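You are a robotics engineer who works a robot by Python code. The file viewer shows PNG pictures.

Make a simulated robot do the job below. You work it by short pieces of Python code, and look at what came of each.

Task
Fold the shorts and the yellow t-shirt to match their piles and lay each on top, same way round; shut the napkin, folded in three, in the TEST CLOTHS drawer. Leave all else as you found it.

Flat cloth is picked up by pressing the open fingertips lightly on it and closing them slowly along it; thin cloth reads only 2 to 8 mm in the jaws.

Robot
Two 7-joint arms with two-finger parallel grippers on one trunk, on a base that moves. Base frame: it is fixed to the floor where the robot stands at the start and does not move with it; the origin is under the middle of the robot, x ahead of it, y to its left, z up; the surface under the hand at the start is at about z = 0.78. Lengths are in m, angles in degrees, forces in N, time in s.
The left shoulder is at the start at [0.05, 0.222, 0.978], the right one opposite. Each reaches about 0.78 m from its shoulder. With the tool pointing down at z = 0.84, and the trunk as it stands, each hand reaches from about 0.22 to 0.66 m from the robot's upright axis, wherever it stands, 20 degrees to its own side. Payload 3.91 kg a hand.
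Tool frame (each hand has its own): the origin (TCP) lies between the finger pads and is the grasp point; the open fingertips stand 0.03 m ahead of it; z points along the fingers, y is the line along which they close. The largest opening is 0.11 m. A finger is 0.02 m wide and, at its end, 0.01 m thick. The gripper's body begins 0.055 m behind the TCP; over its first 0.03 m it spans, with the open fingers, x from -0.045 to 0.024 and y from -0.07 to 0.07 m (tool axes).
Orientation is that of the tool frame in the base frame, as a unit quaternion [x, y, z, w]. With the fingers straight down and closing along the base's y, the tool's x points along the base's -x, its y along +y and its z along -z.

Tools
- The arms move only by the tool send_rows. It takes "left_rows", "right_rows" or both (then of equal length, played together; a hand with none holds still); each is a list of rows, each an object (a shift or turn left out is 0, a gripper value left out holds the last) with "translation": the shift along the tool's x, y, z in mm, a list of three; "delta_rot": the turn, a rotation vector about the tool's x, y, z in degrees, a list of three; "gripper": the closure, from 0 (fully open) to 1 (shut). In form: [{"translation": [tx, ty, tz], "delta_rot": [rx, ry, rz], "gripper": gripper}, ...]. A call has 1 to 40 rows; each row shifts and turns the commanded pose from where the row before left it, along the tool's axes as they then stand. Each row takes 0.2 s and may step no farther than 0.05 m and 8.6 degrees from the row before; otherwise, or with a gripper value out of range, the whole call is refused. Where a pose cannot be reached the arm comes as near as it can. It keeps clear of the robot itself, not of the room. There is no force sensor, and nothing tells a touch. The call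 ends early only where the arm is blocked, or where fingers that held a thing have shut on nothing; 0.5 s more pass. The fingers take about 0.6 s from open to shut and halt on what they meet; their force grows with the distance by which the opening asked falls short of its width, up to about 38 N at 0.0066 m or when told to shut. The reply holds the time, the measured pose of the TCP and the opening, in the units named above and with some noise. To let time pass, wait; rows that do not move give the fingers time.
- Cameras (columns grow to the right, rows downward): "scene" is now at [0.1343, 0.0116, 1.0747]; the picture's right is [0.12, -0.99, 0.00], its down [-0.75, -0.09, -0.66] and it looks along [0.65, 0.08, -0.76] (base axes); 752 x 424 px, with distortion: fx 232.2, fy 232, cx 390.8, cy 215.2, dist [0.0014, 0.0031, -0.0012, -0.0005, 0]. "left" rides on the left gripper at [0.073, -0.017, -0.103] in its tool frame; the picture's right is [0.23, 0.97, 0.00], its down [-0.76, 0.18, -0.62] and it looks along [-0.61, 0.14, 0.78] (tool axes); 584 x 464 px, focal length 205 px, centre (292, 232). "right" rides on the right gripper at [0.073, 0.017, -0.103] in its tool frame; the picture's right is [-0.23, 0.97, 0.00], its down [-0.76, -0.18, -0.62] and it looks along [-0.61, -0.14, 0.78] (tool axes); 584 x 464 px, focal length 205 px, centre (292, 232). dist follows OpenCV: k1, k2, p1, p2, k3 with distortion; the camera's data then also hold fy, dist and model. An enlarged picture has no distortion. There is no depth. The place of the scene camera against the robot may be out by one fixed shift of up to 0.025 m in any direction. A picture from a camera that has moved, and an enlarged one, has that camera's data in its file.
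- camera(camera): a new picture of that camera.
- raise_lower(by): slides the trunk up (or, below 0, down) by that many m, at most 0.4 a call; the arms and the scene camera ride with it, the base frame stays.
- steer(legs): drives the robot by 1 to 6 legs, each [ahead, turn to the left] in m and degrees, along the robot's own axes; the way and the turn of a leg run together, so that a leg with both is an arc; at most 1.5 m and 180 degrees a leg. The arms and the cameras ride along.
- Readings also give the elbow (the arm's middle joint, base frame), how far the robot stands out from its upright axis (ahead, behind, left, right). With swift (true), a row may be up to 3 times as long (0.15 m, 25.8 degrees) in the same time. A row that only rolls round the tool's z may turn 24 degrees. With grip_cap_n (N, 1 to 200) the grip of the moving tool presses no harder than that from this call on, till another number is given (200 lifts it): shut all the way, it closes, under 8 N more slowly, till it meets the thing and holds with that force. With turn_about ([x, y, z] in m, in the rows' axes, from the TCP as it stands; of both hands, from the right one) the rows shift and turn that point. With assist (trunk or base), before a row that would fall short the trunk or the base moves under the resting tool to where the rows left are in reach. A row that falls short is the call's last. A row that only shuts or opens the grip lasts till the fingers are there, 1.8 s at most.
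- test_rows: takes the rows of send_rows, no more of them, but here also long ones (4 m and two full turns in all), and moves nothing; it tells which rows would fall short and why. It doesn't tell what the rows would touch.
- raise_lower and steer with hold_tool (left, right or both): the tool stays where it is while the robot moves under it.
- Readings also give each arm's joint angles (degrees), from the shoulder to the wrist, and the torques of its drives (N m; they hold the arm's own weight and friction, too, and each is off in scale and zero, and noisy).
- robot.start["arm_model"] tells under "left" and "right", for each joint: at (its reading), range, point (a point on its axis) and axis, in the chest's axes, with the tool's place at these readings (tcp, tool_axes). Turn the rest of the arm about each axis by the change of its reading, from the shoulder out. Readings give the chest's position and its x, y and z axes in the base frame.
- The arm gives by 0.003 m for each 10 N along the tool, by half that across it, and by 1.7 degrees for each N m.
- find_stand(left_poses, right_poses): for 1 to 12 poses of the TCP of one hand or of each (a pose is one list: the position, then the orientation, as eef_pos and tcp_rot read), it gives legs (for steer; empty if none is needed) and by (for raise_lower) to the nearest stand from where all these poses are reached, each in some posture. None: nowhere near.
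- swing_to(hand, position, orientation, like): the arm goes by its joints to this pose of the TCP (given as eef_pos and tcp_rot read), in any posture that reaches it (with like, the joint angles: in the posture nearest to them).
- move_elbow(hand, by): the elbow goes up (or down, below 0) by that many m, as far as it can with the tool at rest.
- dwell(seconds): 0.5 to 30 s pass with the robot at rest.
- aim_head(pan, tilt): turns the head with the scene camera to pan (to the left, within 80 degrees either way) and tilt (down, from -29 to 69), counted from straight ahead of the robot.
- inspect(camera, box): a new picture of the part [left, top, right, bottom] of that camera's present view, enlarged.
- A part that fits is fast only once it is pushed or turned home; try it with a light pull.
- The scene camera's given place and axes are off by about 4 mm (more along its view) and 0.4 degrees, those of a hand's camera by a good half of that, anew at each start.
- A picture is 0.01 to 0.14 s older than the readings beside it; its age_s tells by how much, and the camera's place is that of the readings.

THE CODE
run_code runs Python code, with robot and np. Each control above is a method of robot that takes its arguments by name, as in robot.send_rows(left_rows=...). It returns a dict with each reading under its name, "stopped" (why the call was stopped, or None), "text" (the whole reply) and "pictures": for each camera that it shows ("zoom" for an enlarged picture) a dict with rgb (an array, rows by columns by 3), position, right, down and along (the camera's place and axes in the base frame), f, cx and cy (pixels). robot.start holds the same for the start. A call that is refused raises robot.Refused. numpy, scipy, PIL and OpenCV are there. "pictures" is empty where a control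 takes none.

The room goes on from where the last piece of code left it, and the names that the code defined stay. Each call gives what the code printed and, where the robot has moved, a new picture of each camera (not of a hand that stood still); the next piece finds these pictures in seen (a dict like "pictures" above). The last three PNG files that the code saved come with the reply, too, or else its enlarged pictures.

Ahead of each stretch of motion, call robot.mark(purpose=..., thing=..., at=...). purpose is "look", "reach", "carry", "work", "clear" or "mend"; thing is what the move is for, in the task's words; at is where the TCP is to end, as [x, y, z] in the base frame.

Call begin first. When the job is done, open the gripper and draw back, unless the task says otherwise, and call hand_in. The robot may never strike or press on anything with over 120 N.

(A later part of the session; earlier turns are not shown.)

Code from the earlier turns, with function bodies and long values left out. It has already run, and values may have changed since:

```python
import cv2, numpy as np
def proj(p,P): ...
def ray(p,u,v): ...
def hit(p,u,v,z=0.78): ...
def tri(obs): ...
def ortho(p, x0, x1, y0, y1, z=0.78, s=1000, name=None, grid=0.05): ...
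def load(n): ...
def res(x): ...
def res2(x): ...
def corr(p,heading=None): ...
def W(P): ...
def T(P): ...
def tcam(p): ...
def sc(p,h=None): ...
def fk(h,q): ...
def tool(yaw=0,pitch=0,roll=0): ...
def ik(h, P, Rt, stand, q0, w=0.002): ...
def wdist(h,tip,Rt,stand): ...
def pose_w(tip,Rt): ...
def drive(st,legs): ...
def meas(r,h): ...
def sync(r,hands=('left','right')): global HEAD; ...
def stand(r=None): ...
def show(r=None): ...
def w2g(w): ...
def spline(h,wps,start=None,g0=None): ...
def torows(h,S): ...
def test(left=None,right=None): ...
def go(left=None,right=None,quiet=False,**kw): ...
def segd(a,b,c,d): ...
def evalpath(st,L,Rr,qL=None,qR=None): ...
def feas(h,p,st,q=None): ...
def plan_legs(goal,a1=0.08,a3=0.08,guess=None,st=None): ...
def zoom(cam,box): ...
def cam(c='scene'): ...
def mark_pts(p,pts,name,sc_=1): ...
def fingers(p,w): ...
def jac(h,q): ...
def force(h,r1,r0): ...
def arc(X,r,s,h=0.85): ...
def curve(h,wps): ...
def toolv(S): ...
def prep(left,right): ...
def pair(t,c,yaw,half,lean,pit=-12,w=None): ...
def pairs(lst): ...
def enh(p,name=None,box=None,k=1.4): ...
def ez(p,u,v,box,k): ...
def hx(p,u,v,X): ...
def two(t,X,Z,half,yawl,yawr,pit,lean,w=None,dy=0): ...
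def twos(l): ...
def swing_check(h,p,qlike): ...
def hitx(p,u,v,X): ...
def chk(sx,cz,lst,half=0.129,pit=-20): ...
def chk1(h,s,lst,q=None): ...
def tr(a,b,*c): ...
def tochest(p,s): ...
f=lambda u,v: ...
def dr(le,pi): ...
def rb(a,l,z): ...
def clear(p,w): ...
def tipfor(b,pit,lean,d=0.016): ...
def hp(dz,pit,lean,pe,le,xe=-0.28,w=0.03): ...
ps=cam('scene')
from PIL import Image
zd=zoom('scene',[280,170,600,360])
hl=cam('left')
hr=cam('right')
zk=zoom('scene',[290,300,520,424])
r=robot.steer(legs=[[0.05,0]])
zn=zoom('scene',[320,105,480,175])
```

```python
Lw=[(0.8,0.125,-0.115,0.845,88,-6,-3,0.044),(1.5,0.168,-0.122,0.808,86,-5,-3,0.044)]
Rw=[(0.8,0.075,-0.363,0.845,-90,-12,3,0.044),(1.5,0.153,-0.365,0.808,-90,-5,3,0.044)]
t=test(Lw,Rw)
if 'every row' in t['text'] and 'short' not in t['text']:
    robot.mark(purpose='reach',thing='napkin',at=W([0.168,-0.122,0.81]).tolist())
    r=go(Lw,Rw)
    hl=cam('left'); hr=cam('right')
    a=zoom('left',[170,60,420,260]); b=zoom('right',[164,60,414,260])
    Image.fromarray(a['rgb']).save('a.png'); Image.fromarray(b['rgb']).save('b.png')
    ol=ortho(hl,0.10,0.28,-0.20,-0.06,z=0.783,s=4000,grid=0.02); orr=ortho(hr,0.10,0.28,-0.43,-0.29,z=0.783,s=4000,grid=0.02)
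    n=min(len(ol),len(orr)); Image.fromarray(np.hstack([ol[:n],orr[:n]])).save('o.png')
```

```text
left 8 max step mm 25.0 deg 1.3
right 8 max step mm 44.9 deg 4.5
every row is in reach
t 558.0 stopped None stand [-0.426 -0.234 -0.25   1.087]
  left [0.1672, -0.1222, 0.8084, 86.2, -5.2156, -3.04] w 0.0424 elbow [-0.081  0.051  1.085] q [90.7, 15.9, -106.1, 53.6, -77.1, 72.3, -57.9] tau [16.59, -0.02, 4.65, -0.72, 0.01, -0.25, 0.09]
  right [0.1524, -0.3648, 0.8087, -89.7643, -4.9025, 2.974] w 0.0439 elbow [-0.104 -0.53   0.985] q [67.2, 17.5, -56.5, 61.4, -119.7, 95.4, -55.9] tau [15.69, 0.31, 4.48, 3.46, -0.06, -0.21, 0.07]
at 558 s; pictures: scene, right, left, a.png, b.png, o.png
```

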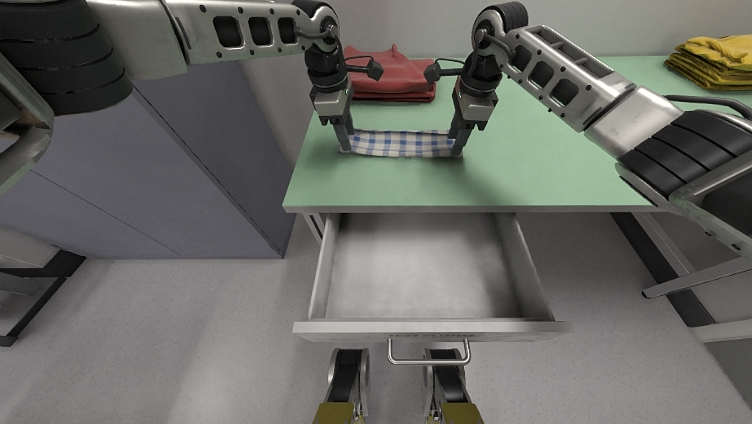

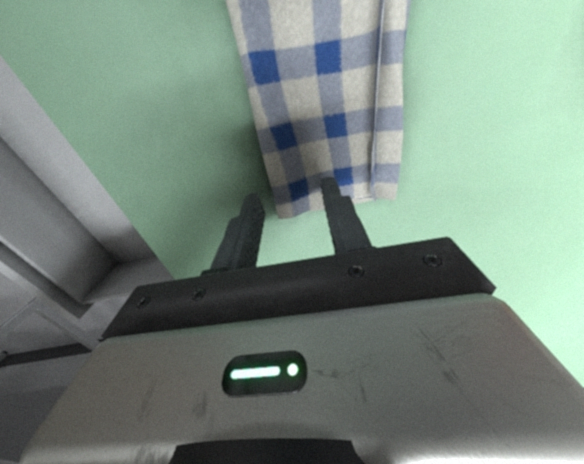

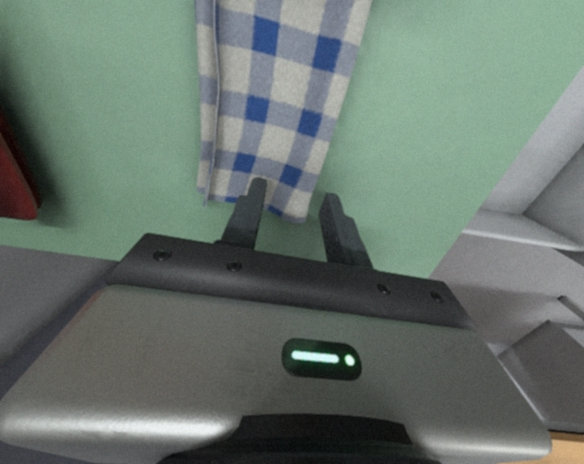

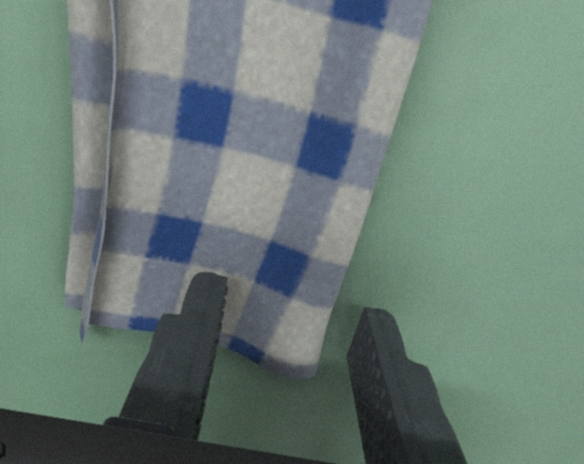

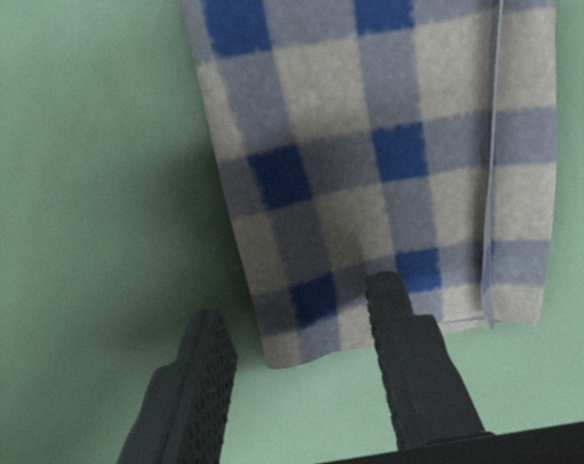

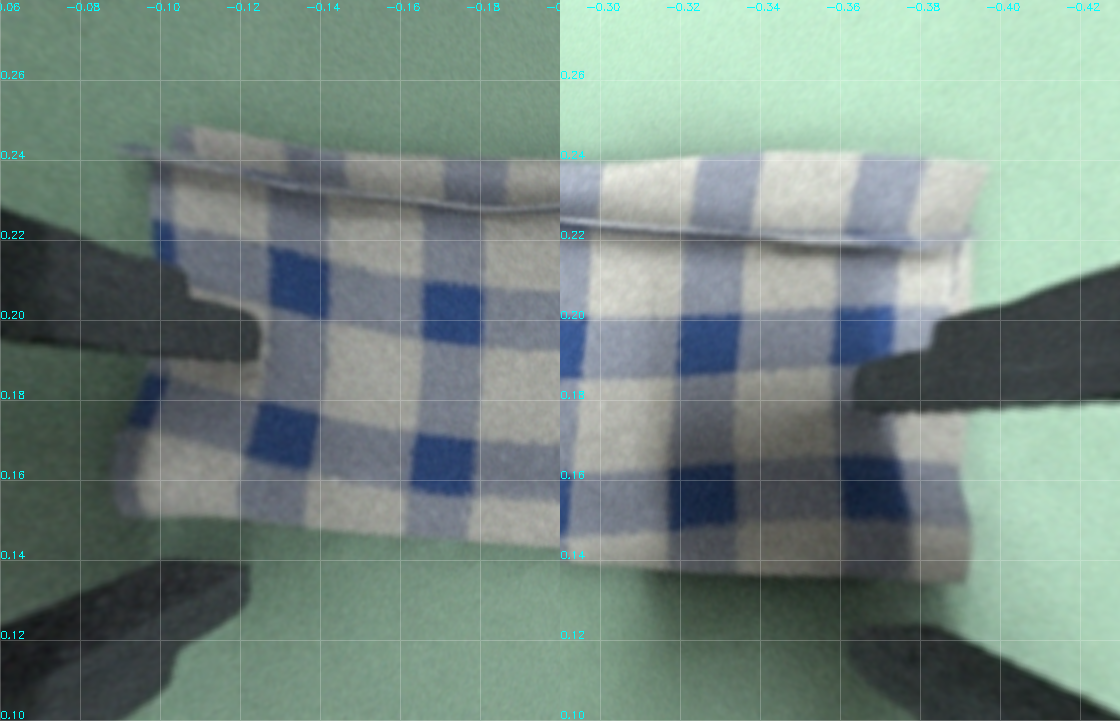

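```python
robot.mark(purpose='reach',thing='napkin',at=W([0.181,-0.123,0.81]).tolist())
Lw=[(0.5,0.165,-0.122,0.786,86,-5,-3,0.044),(0.8,0.165,-0.122,0.7800,86,-5,-3,0.044),(1.0,0.165,-0.122,0.7800,86,-5,-3,0.044),(2.4,0.181,-0.123,0.7790,86,-5,-3,0.0),(2.8,0.181,-0.123,0.7790,86,-5,-3,0.0)]
Rw=[(0.5,0.150,-0.365,0.786,-90,-5,3,0.044),(0.8,0.150,-0.365,0.7800,-90,-5,3,0.044),(1.0,0.150,-0.365,0.7800,-90,-5,3,0.044),(2.4,0.166,-0.365,0.7790,-90,-5,3,0.0),(2.8,0.166,-0.365,0.7790,-90,-5,3,0.0)]
t=test(Lw,Rw)
if 'every row' in t['text'] and 'short' not in t['text']:
    r=go(Lw,Rw)
    a=zoom('left',[190,90,390,250]); b=zoom('right',[194,90,394,250])
    Image.fromarray(a['rgb']).save('a.png'); Image.fromarray(b['rgb']).save('b.png')
    zn=zoom('scene',[320,105,480,175]); Image.fromarray(zn['rgb']).save('zn.png')
```

```text
left 14 max step mm 10.4 deg 0.0
right 14 max step mm 10.4 deg 0.0
every row is in reach
t 566.1 stopped None stand [-0.426 -0.234 -0.25   1.087]
  left [0.1805, -0.1236, 0.7826, 85.8716, -5.045, -3.0558] w 0.0026 elbow [-0.078  0.028  1.065] q [86.7, 11.3, -105.7, 43.6, -77.1, 71.5, -63.3] tau [14.47, 0.37, 2.71, -1.2, -0.29, -0.13, 0.07]
  right [0.1653, -0.3632, 0.7831, -89.7768, -4.9732, 3.22] w 0.0086 elbow [-0.102 -0.515  0.982] q [66.9, 14.7, -57.9, 53.8, -120.5, 90.7, -59.5] tau [13.55, 0.8, 2.49, 1.93, -0.38, -0.18, -0.03]
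at 566 s; pictures: scene, right, left, a.png, b.png, zn.png
```

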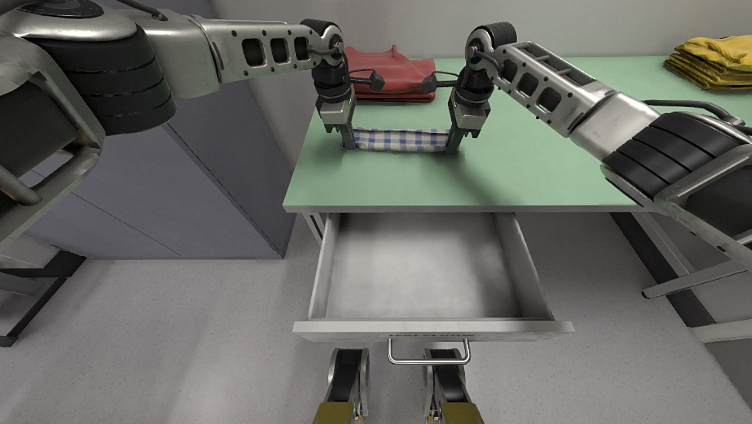

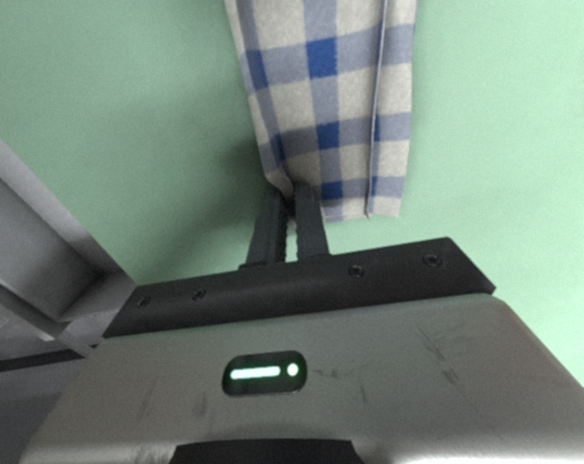

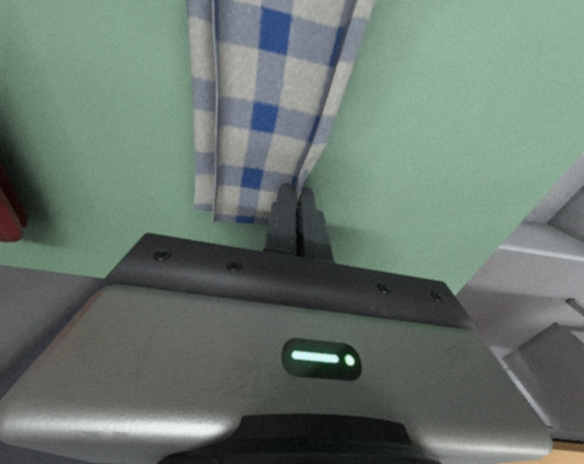

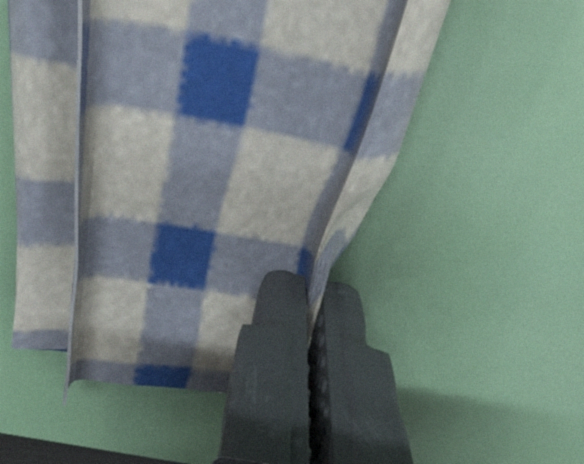

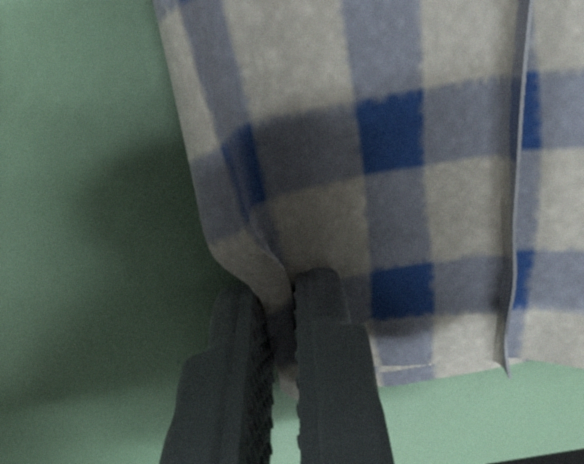

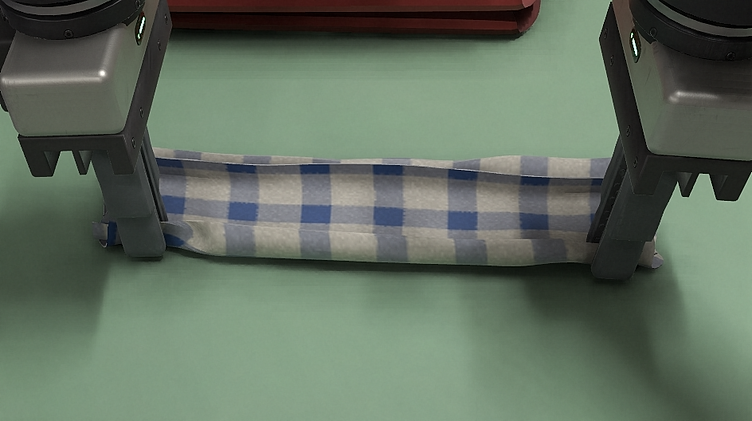

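```python
robot.mark(purpose='carry',thing='napkin',at=W([0.17,-0.123,0.895]).tolist())
Lw=[(0.6,0.190,-0.122,0.812,87,-5,-3),(1.2,0.188,-0.123,0.848,89,-5,-3),(1.8,0.168,-0.125,0.868,90,-5,-3)]
Rw=[(0.6,0.179,-0.365,0.812,-90,-5,3),(1.2,0.182,-0.367,0.848,-90,-5,3),(1.8,0.168,-0.369,0.868,-90,-5,3)]
t=test(Lw,Rw)
if 'every row' in t['text'] and 'short' not in t['text']:
    r=go(Lw,Rw)
    a=zoom('left',[150,40,430,260]); b=zoom('right',[154,40,434,260])
    Image.fromarray(a['rgb']).save('a.png'); Image.fromarray(b['rgb']).save('b.png')
    zn=zoom('scene',[320,95,480,175]); Image.fromarray(zn['rgb']).save('zn.png')
```

```text
left 9 max step mm 12.9 deg 0.8
right 9 max step mm 13.3 deg 0.0
every row is in reach
t 568.3 stopped None stand [-0.426 -0.234 -0.25   1.088]
  left [0.1677, -0.1253, 0.8685, 89.9306, -5.0749, -3.1192] w 0.0026 elbow [-0.083  0.055  1.115] q [96.3, 16.5, -103.9, 55.4, -75.9, 78.0, -52.8] tau [16.49, -0.35, 5.1, -1.73, 0.09, 0.07, 0.06]
  right [0.1679, -0.3685, 0.8677, -89.7643, -4.9025, 2.974] w 0.0078 elbow [-0.091 -0.519  1.018] q [73.8, 15.1, -53.8, 56.3, -119.1, 100.7, -58.4] tau [17.88, 0.5, 3.98, 3.11, -0.02, 0.03, -0.05]
at 569 s; pictures: scene, right, left, a.png, b.png, zn.png
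```

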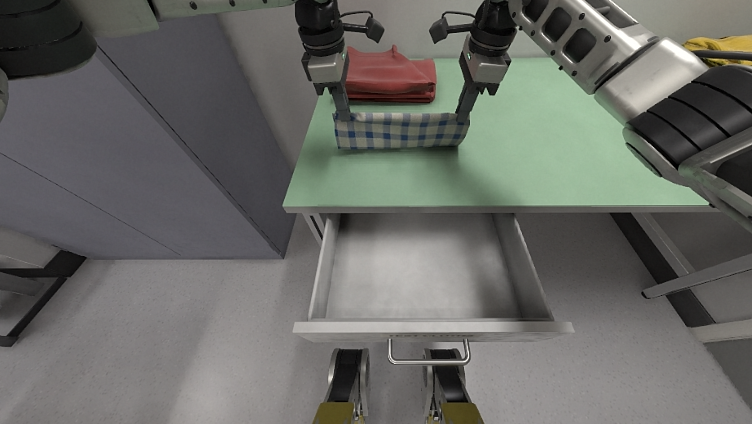

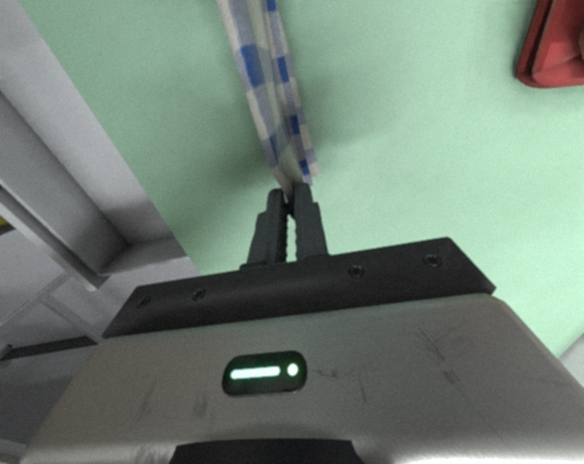

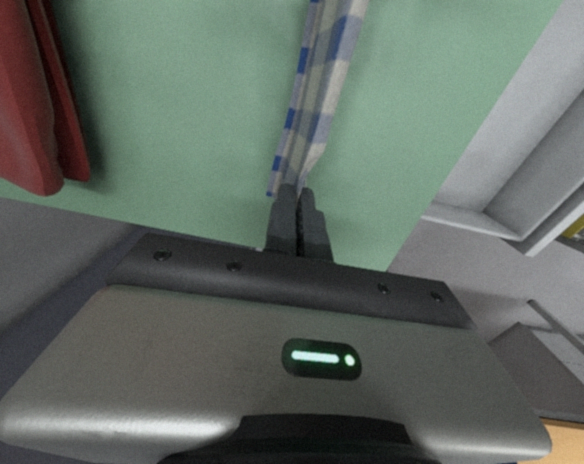

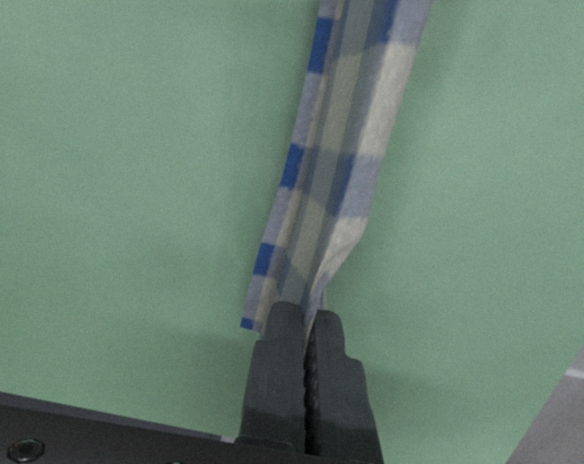

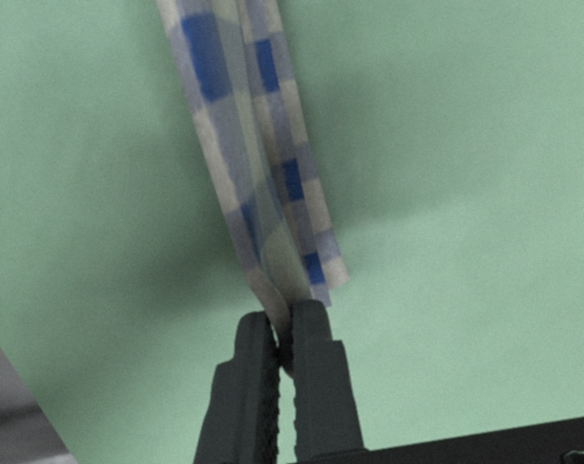

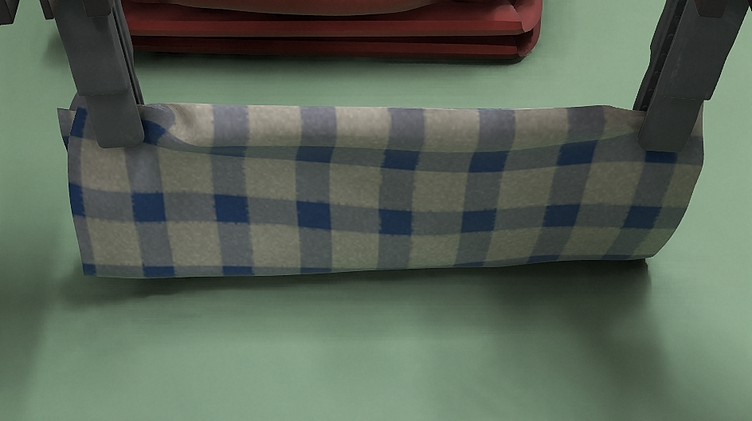

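```python
for uv in((85,276),(250,275),(400,268),(648,258),(58,110),(72,110),(700,120)):
    print(uv,[np.round(hitx(zn,*uv,X),3).tolist() for X in(0.16,0.17,0.18)], np.round(hit(zn,*uv,0.78),3))
print(tr((zn,648,258),(b,348,282)))
z2=zoom('scene',[326,105,366,155]); Image.fromarray(z2['rgb']).save('a.png')
z3=zoom('scene',[440,105,480,155]); Image.fromarray(z3['rgb']).save('b.png')
```

```text
(85, 276) [[0.16, -0.094, 0.794], [0.17, -0.091, 0.786], [0.18, -0.089, 0.778]] [ 0.177 -0.089  0.78 ]
(250, 275) [[0.16, -0.178, 0.794], [0.17, -0.177, 0.786], [0.18, -0.176, 0.778]] [ 0.177 -0.177  0.78 ]
(400, 268) [[0.16, -0.254, 0.798], [0.17, -0.255, 0.79], [0.18, -0.256, 0.782]] [ 0.183 -0.256  0.78 ]
(648, 258) [[0.16, -0.379, 0.804], [0.17, -0.382, 0.796], [0.18, -0.386, 0.788]] [ 0.19  -0.389  0.78 ]
(58, 110) [[0.16, -0.099, 0.885], [0.17, -0.096, 0.878], [0.18, -0.094, 0.872]] [ 0.331 -0.054  0.78 ]
(72, 110) [[0.16, -0.105, 0.885], [0.17, -0.103, 0.878], [0.18, -0.1, 0.872]] [ 0.331 -0.062  0.78 ]
(700, 120) [[0.16, -0.384, 0.879], [0.17, -0.388, 0.873], [0.18, -0.391, 0.867]] [ 0.319 -0.443  0.78 ]
([0.2012, -0.3907, 0.7707], [[-5.2, 1.0], [0.5, 5.0]])
at 569 s; pictures: a.png, b.png
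```

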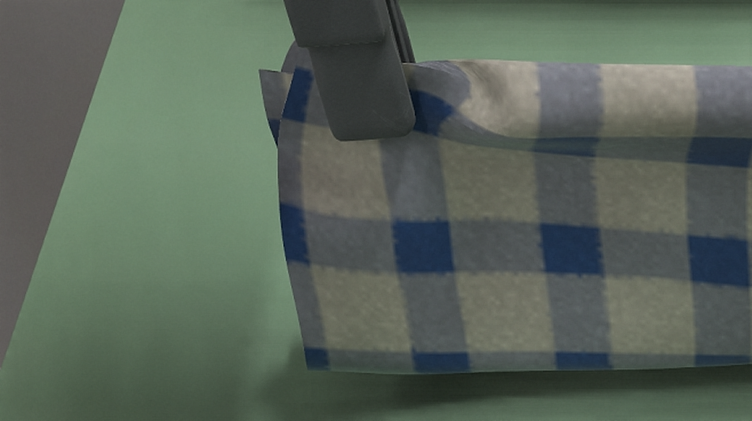

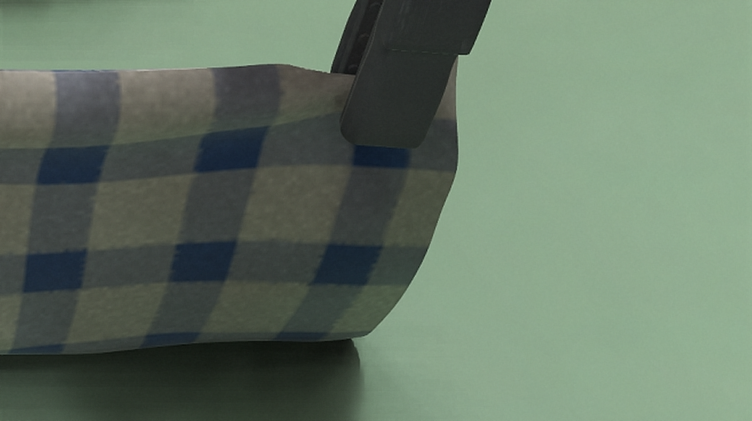

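```python
P=[(0.6,0.140,-0.004,0.888,3),(1.6,0.025,-0.033,0.889,3),(2.3,-0.040,-0.043,0.868,2),(3.0,-0.046,-0.044,0.800,1),(3.5,-0.050,-0.044,0.755,0),(4.3,-0.090,-0.044,0.708,0),(5.2,-0.131,-0.044,0.666,0)]
Lw=[(t,x,-0.125+dy,z,90,-5,-l) for t,x,dy,z,l in P]
Rw=[(t,x,-0.369+dy,z,-90,-5,l) for t,x,dy,z,l in P]
t=test(Lw,Rw)
if 'every row' in t['text'] and 'short' not in t['text']:
    robot.mark(purpose='carry',thing='napkin',at=W([-0.131,-0.169,0.696]).tolist())
    r=go(Lw,Rw)
    a=zoom('left',[150,40,430,260]); b=zoom('right',[154,40,434,260])
    Image.fromarray(a['rgb']).save('a.png'); Image.fromarray(b['rgb']).save('b.png')
    zn=zoom('scene',[300,200,560,346]); Image.fromarray(zn['rgb']).save('zn.png')
```

```text
left 26 max step mm 27.0 deg 0.5
right 26 max step mm 27.0 deg 0.5
every row is in reach
t 574.4 stopped None stand [-0.426 -0.234 -0.25   1.087]
  left [-0.131, -0.1693, 0.6658, 89.9448, -5.1817, 0.2126] w 0.0026 elbow [-0.098  0.095  1.035] q [81.6, 24.1, -124.9, 115.8, -117.6, 55.2, 12.0] tau [11.09, 0.44, 4.28, 1.6, 0.03, 0.05, 0.05]
  right [-0.1313, -0.4129, 0.6663, -89.8896, -5.1037, 0.1356] w 0.0078 elbow [-0.256 -0.687  0.942] q [38.1, 54.7, -75.9, 122.6, -128.4, 76.4, -23.3] tau [7.9, 3.65, 3.99, 3.75, -0.13, 0.2, -0.03]
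at 574 s; pictures: scene, right, left, a.png, b.png, zn.png
```

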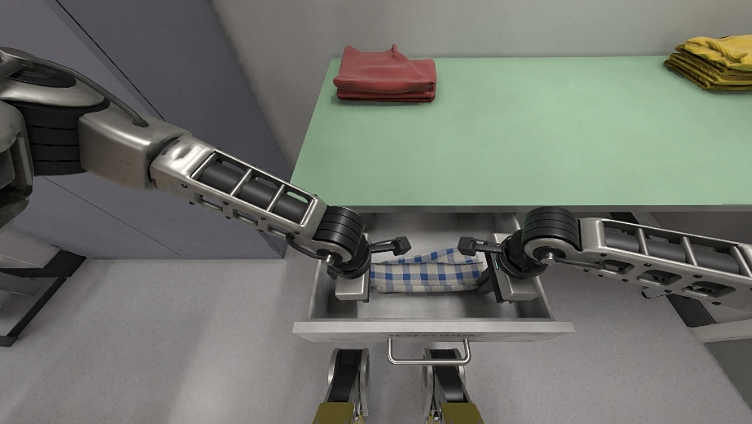

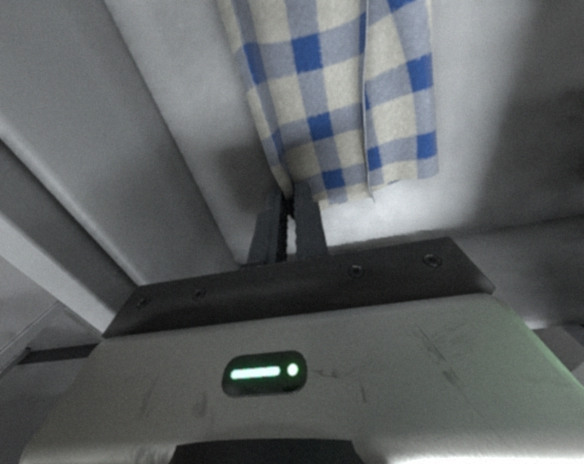

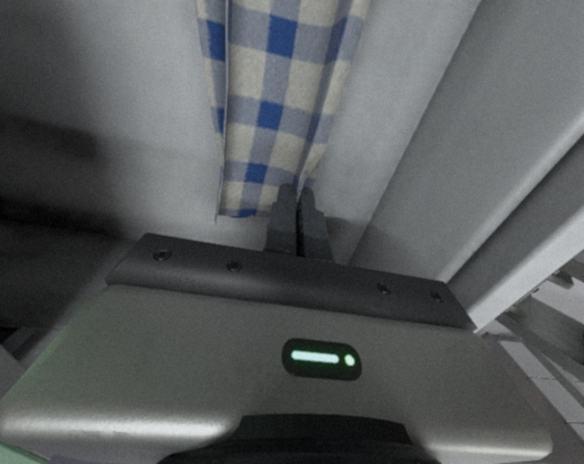

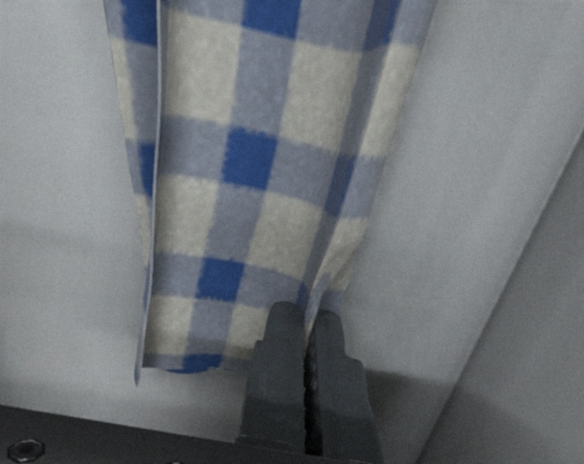

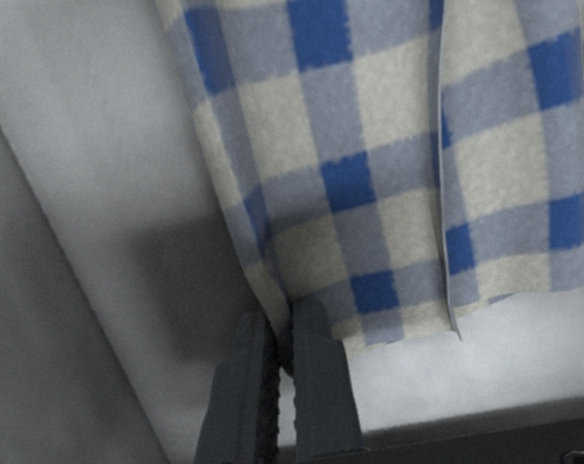

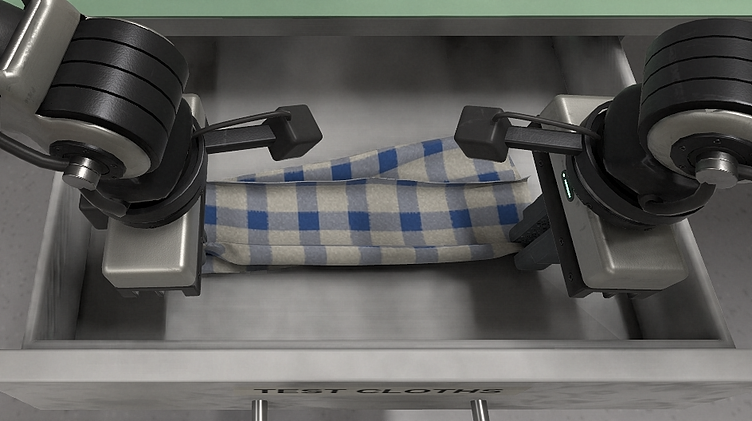

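```python
hl=cam('left'); hr=cam('right')
o1=ortho(zn,-0.20,0.02,-0.48,-0.09,z=0.663,s=3000,name='o.png',grid=0.02)
hrz=zoom('right',[200,0,480,240]); hlz=zoom('left',[150,0,430,240])
ol=ortho(hl,-0.18,0.02,-0.29,-0.12,z=0.663,s=3500,grid=0.02); orr=ortho(hr,-0.18,0.02,-0.46,-0.29,z=0.663,s=3500,grid=0.02)
n=min(len(ol),len(orr)); Image.fromarray(np.hstack([ol[:n],orr[:n]])).save('o2.png')
z3=zoom('right',[290,130,460,240]); Image.fromarray(z3['rgb']).resize((1168,int(1168*z3['rgb'].shape[0]/z3['rgb'].shape[1]))).save('b.png')
```

```text
at 574 s; pictures: o.png, o2.png, b.png
```

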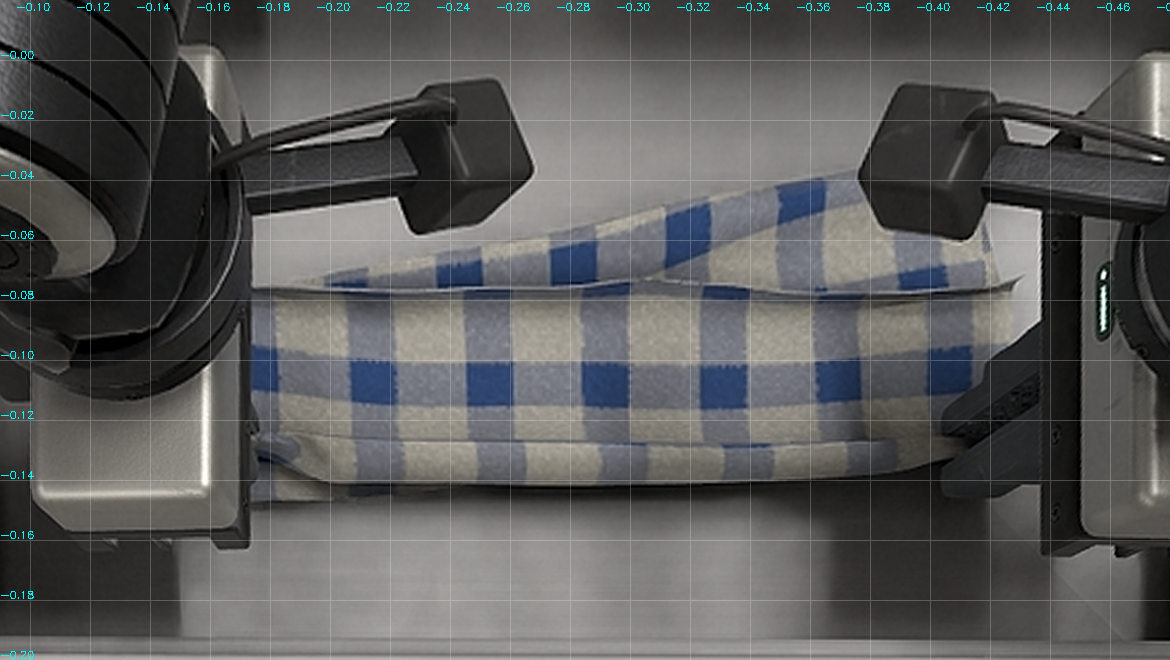

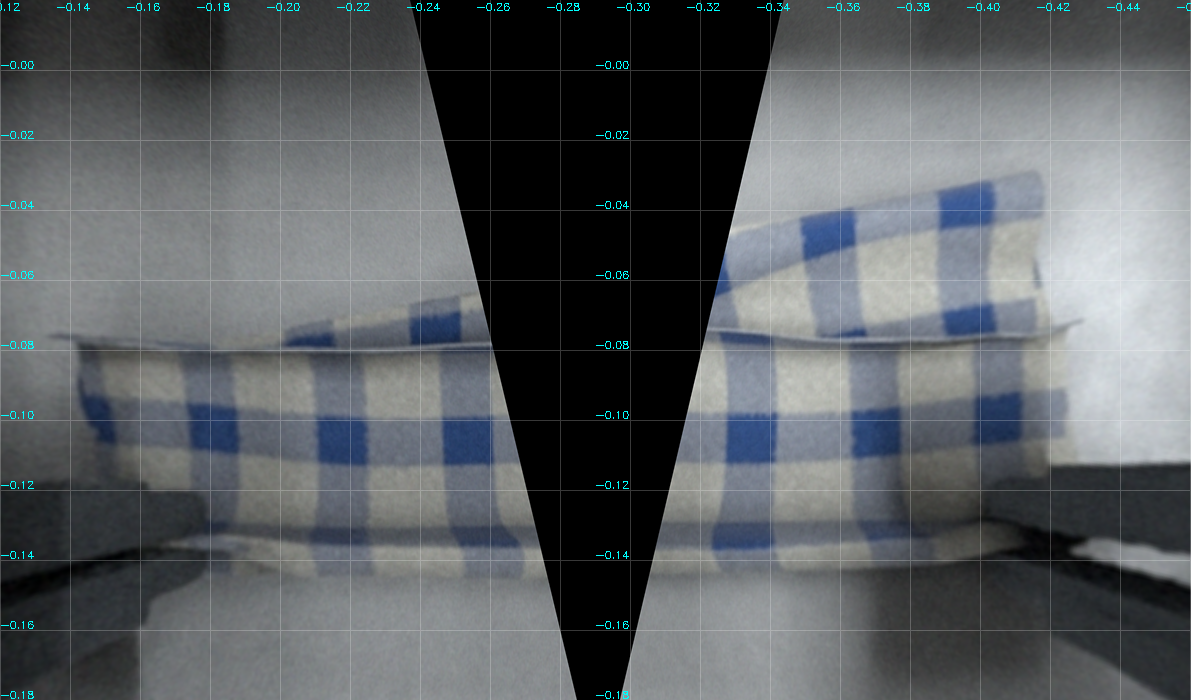

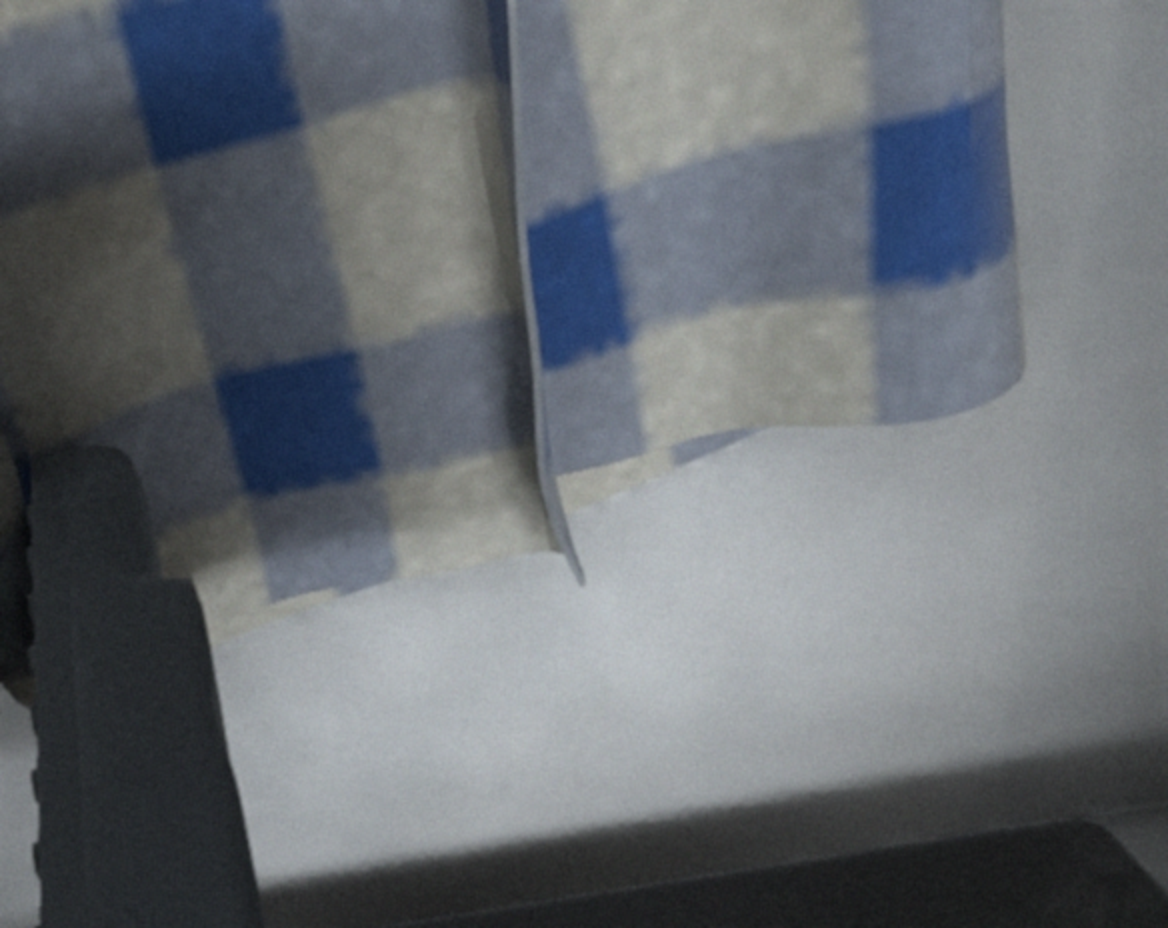

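```python
def corners(p):
    Rt=tool(*p[3:6]); body=np.array([[x,y,-0.085] for x in(-0.045,0.024) for y in(-0.07,0.07)])
    return np.round(np.array(p[:3])+Rt.apply(body),3).tolist()
Lw=[(0.6,-0.140,-0.170,0.686,92,-4,4),(1.3,-0.160,-0.171,0.682,96,-3,8),(1.9,-0.168,-0.172,0.669,98,-3,9)]
Rw=[(0.6,-0.130,-0.412,0.674,-88,-5,0),(1.3,-0.120,-0.411,0.674,-84,-5,2),(1.9,-0.112,-0.409,0.668,-82,-5,4)]
print(corners(Lw[-1][1:])); print(corners(Rw[-1][1:]))
t=test(Lw,Rw)
if 'every row' in t['text'] and 'short' not in t['text']:
    robot.mark(purpose='mend',thing='napkin',at=W([-0.163,-0.172,0.699]).tolist())
    r=go(Lw,Rw)
    hl=cam('left'); hr=cam('right')
    zn=zoom('scene',[300,200,560,346]); ortho(zn,-0.21,0.02,-0.48,-0.09,z=0.663,s=3000,name='o.png',grid=0.02)
    ol=ortho(hl,-0.21,0.0,-0.29,-0.12,z=0.663,s=3500,grid=0.02); orr=ortho(hr,-0.21,0.0,-0.46,-0.29,z=0.663,s=3500,grid=0.02)
    n=min(len(ol),len(orr)); Image.fromarray(np.hstack([ol[:n],orr[:n]])).save('o2.png')
```

```text
[[-0.094, -0.112, 0.74], [-0.231, -0.131, 0.761], [-0.083, -0.18, 0.743], [-0.22, -0.199, 0.765]]
[[-0.179, -0.471, 0.744], [-0.041, -0.452, 0.753], [-0.189, -0.403, 0.75], [-0.051, -0.384, 0.759]]
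left 10 max step mm 8.8 deg 1.8
right 10 max step mm 3.7 deg 1.4
every row is in reach
t 577.0 stopped None stand [-0.426 -0.234 -0.25   1.087]
  left [-0.1681, -0.1717, 0.6688, 97.635, -3.1283, 8.8265] w 0.0026 elbow [-0.099  0.092  1.029] q [80.3, 23.6, -123.6, 116.4, -108.8, 56.2, 16.2] tau [10.21, -0.04, 4.41, 2.13, 0.28, 0.09, 0.05]
  right [-0.1123, -0.409, 0.6684, -81.9073, -5.1922, 3.9337] w 0.0073 elbow [-0.25  -0.684  0.944] q [39.8, 53.9, -76.6, 121.4, -129.8, 74.7, -31.3] tau [7.94, 3.29, 4.38, 3.9, -0.09, 0.05, 0.04]
at 577 s; pictures: scene, right, left, o.png, o2.png
```

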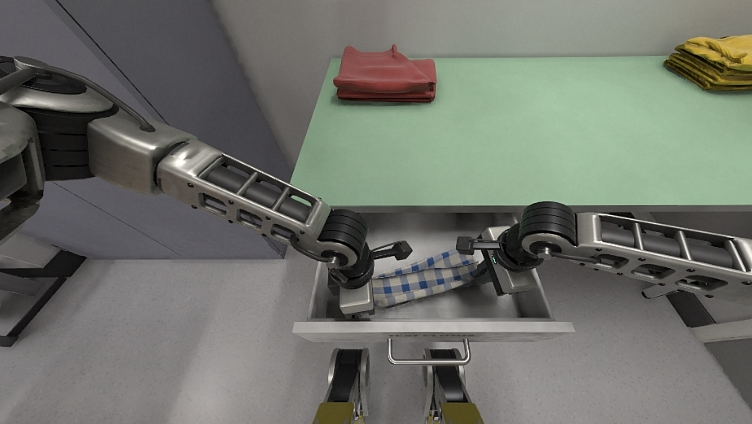

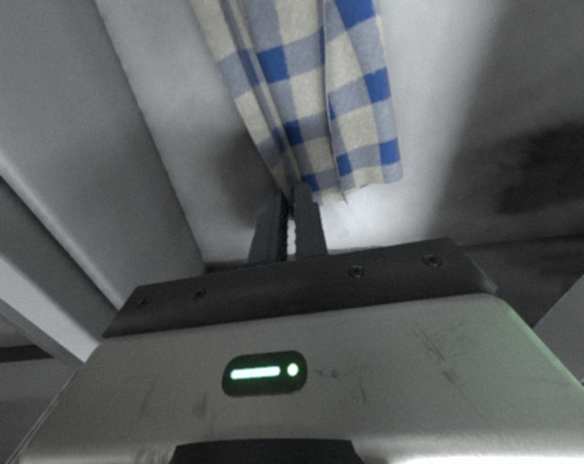

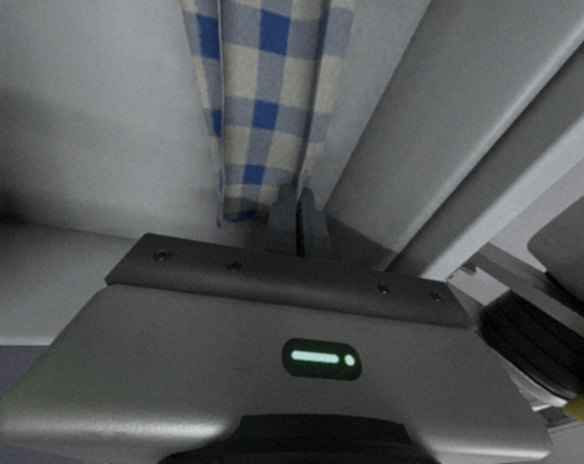

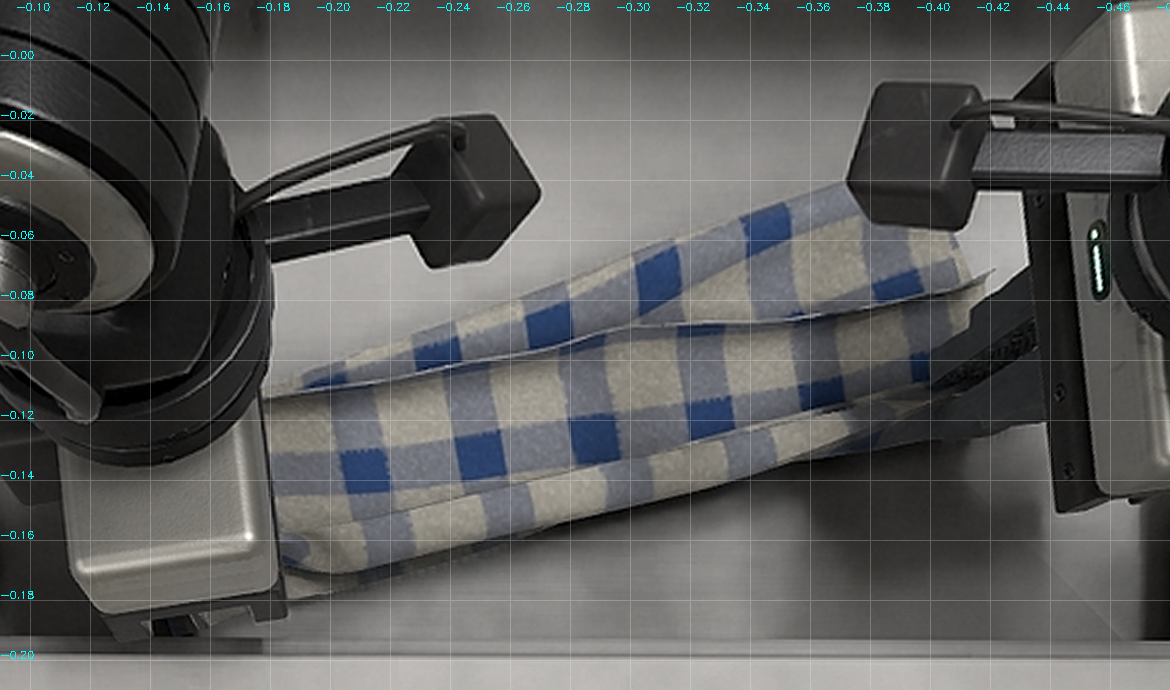

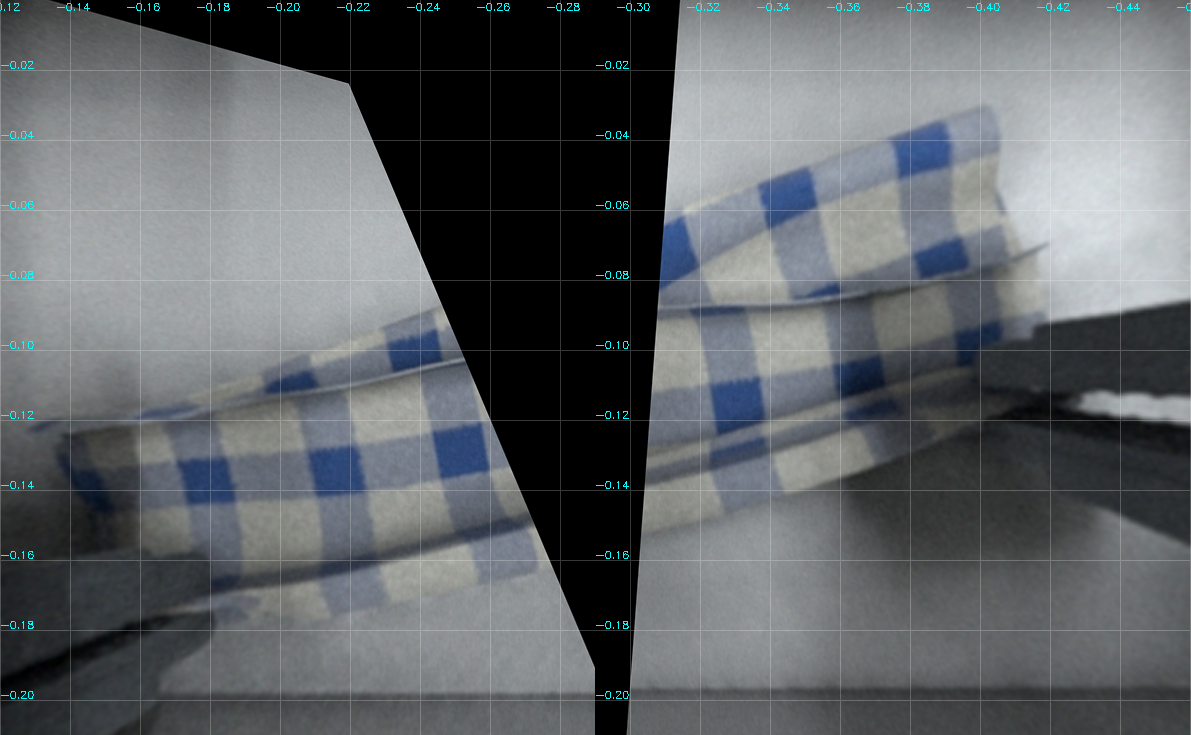

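```python
Lw=[(0.7,-0.145,-0.171,0.715,95,-4,2),(1.4,-0.100,-0.171,0.744,92,-5,-8),(2.0,-0.070,-0.170,0.747,90,-5,-14)]
Rw=[(0.7,-0.108,-0.409,0.698,-85,-5,7),(1.4,-0.080,-0.410,0.716,-88,-5,11),(2.0,-0.056,-0.410,0.716,-90,-5,13)]
for w in Lw+Rw: print(corners(w[1:]))
t=test(Lw,Rw)
if 'every row' in t['text'] and 'short' not in t['text']:
    robot.mark(purpose='mend',thing='napkin',at=W([-0.077,-0.170,0.776]).tolist())
    r=go(Lw,Rw)
    a=zoom('left',[130,0,450,260]); b=zoom('right',[134,0,454,260])
    Image.fromarray(a['rgb']).save('a.png'); Image.fromarray(b['rgb']).save('b.png')
    zn=zoom('scene',[320,200,540,324]); Image.fromarray(zn['rgb']).save('zn.png')
```

```text
[[-0.077, -0.114, 0.794], [-0.216, -0.126, 0.799], [-0.071, -0.183, 0.799], [-0.21, -0.195, 0.804]]
[[-0.044, -0.117, 0.834], [-0.182, -0.122, 0.814], [-0.042, -0.185, 0.84], [-0.181, -0.19, 0.82]]
[[-0.022, -0.118, 0.842], [-0.157, -0.118, 0.808], [-0.023, -0.187, 0.848], [-0.159, -0.187, 0.814]]
[[-0.182, -0.468, 0.77], [-0.044, -0.456, 0.787], [-0.189, -0.4, 0.776], [-0.051, -0.387, 0.793]]
[[-0.162, -0.465, 0.782], [-0.025, -0.46, 0.809], [-0.166, -0.396, 0.788], [-0.028, -0.392, 0.815]]
[[-0.142, -0.462, 0.779], [-0.006, -0.462, 0.81], [-0.144, -0.393, 0.785], [-0.007, -0.393, 0.816]]
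left 10 max step mm 16.3 deg 3.2
right 10 max step mm 10.5 deg 1.5
every row is in reach
t 579.4 stopped None stand [-0.426 -0.234 -0.25   1.087]
  left [-0.07, -0.1702, 0.747, 89.8543, -4.8223, -14.1325] w 0.0026 elbow [-0.098  0.104  1.093] q [93.3, 26.0, -121.5, 123.3, -121.6, 62.0, 17.0] tau [10.6, 0.06, 5.15, 0.54, -0.18, -0.02, 0.0]
  right [-0.0564, -0.4099, 0.7162, -90.0179, -5.0994, 12.8143] w 0.0073 elbow [-0.238 -0.684  0.953] q [43.7, 53.8, -71.6, 123.4, -132.5, 77.6, -23.6] tau [9.16, 2.8, 4.59, 2.97, -0.16, -0.12, -0.06]
at 580 s; pictures: scene, right, left, a.png, b.png, zn.png
```

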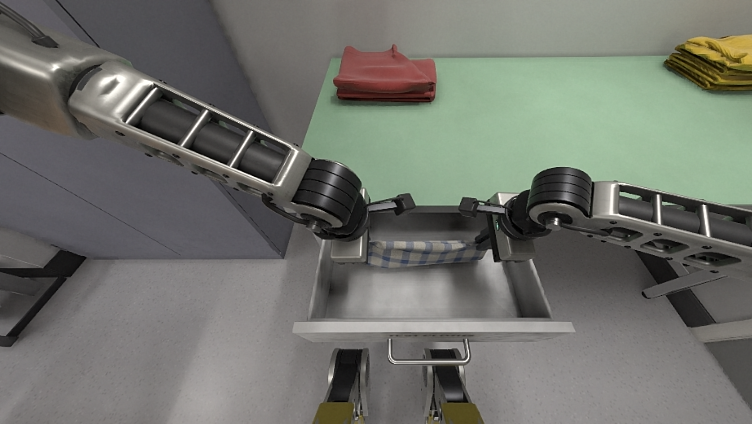

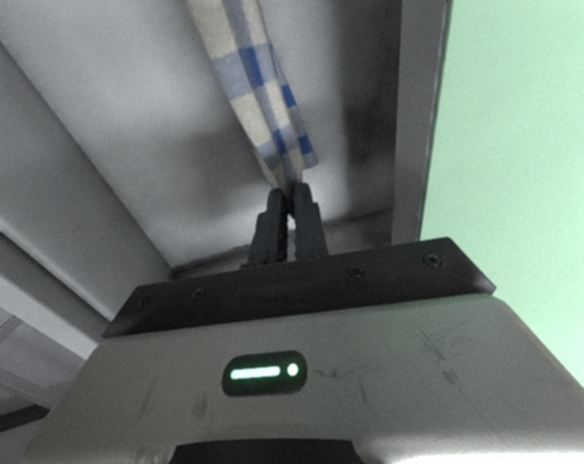

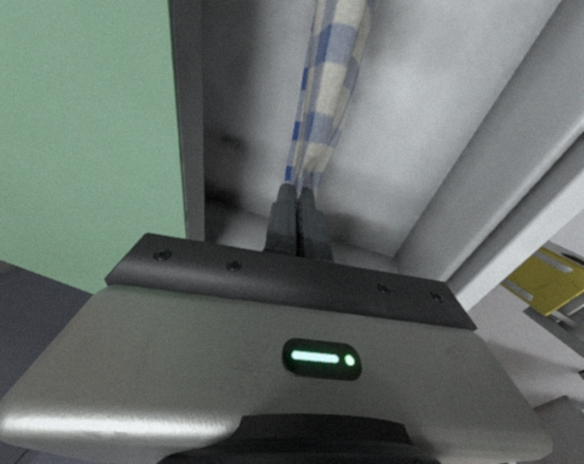

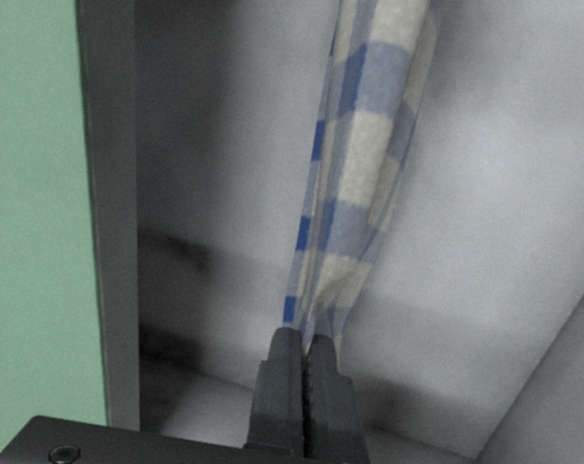

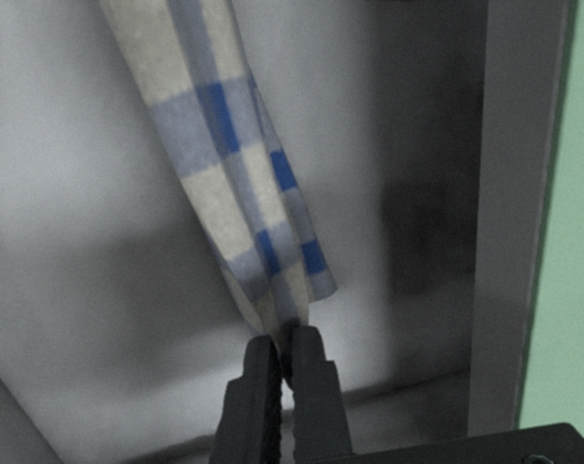

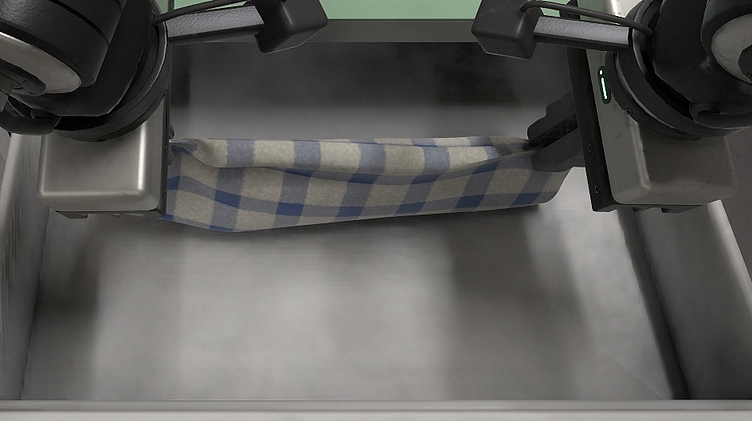

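```python
for uv in((165,219),(235,231),(380,217),(540,203)):
    print(uv,[np.round(hit(zn,*uv,z),3).tolist() for z in(0.66,0.67,0.68)])
print('right far end',hit(b,337,290,0.665), hit(b,262,90,0.665))
z2=zoom('scene',[360,232,440,277]); enh(z2,'a.png',k=1.5)
z3=zoom('scene',[425,228,505,273]); enh(z3,'b.png',k=1.5)
a2=zoom('left',[250,60,400,220]); enh(a2,'c.png',k=1.8)
```

```text
(165, 219) [[-0.078, -0.166, 0.66], [-0.083, -0.167, 0.67], [-0.087, -0.169, 0.68]]
(235, 231) [[-0.087, -0.214, 0.66], [-0.091, -0.214, 0.67], [-0.095, -0.214, 0.68]]
(380, 217) [[-0.078, -0.311, 0.66], [-0.082, -0.309, 0.67], [-0.086, -0.307, 0.68]]
(540, 203) [[-0.068, -0.421, 0.66], [-0.072, -0.417, 0.67], [-0.077, -0.413, 0.68]]
right far end [-0.017 -0.404  0.665] [-0.035 -0.319  0.665]
at 580 s; pictures: a.png, b.png, c.png
```

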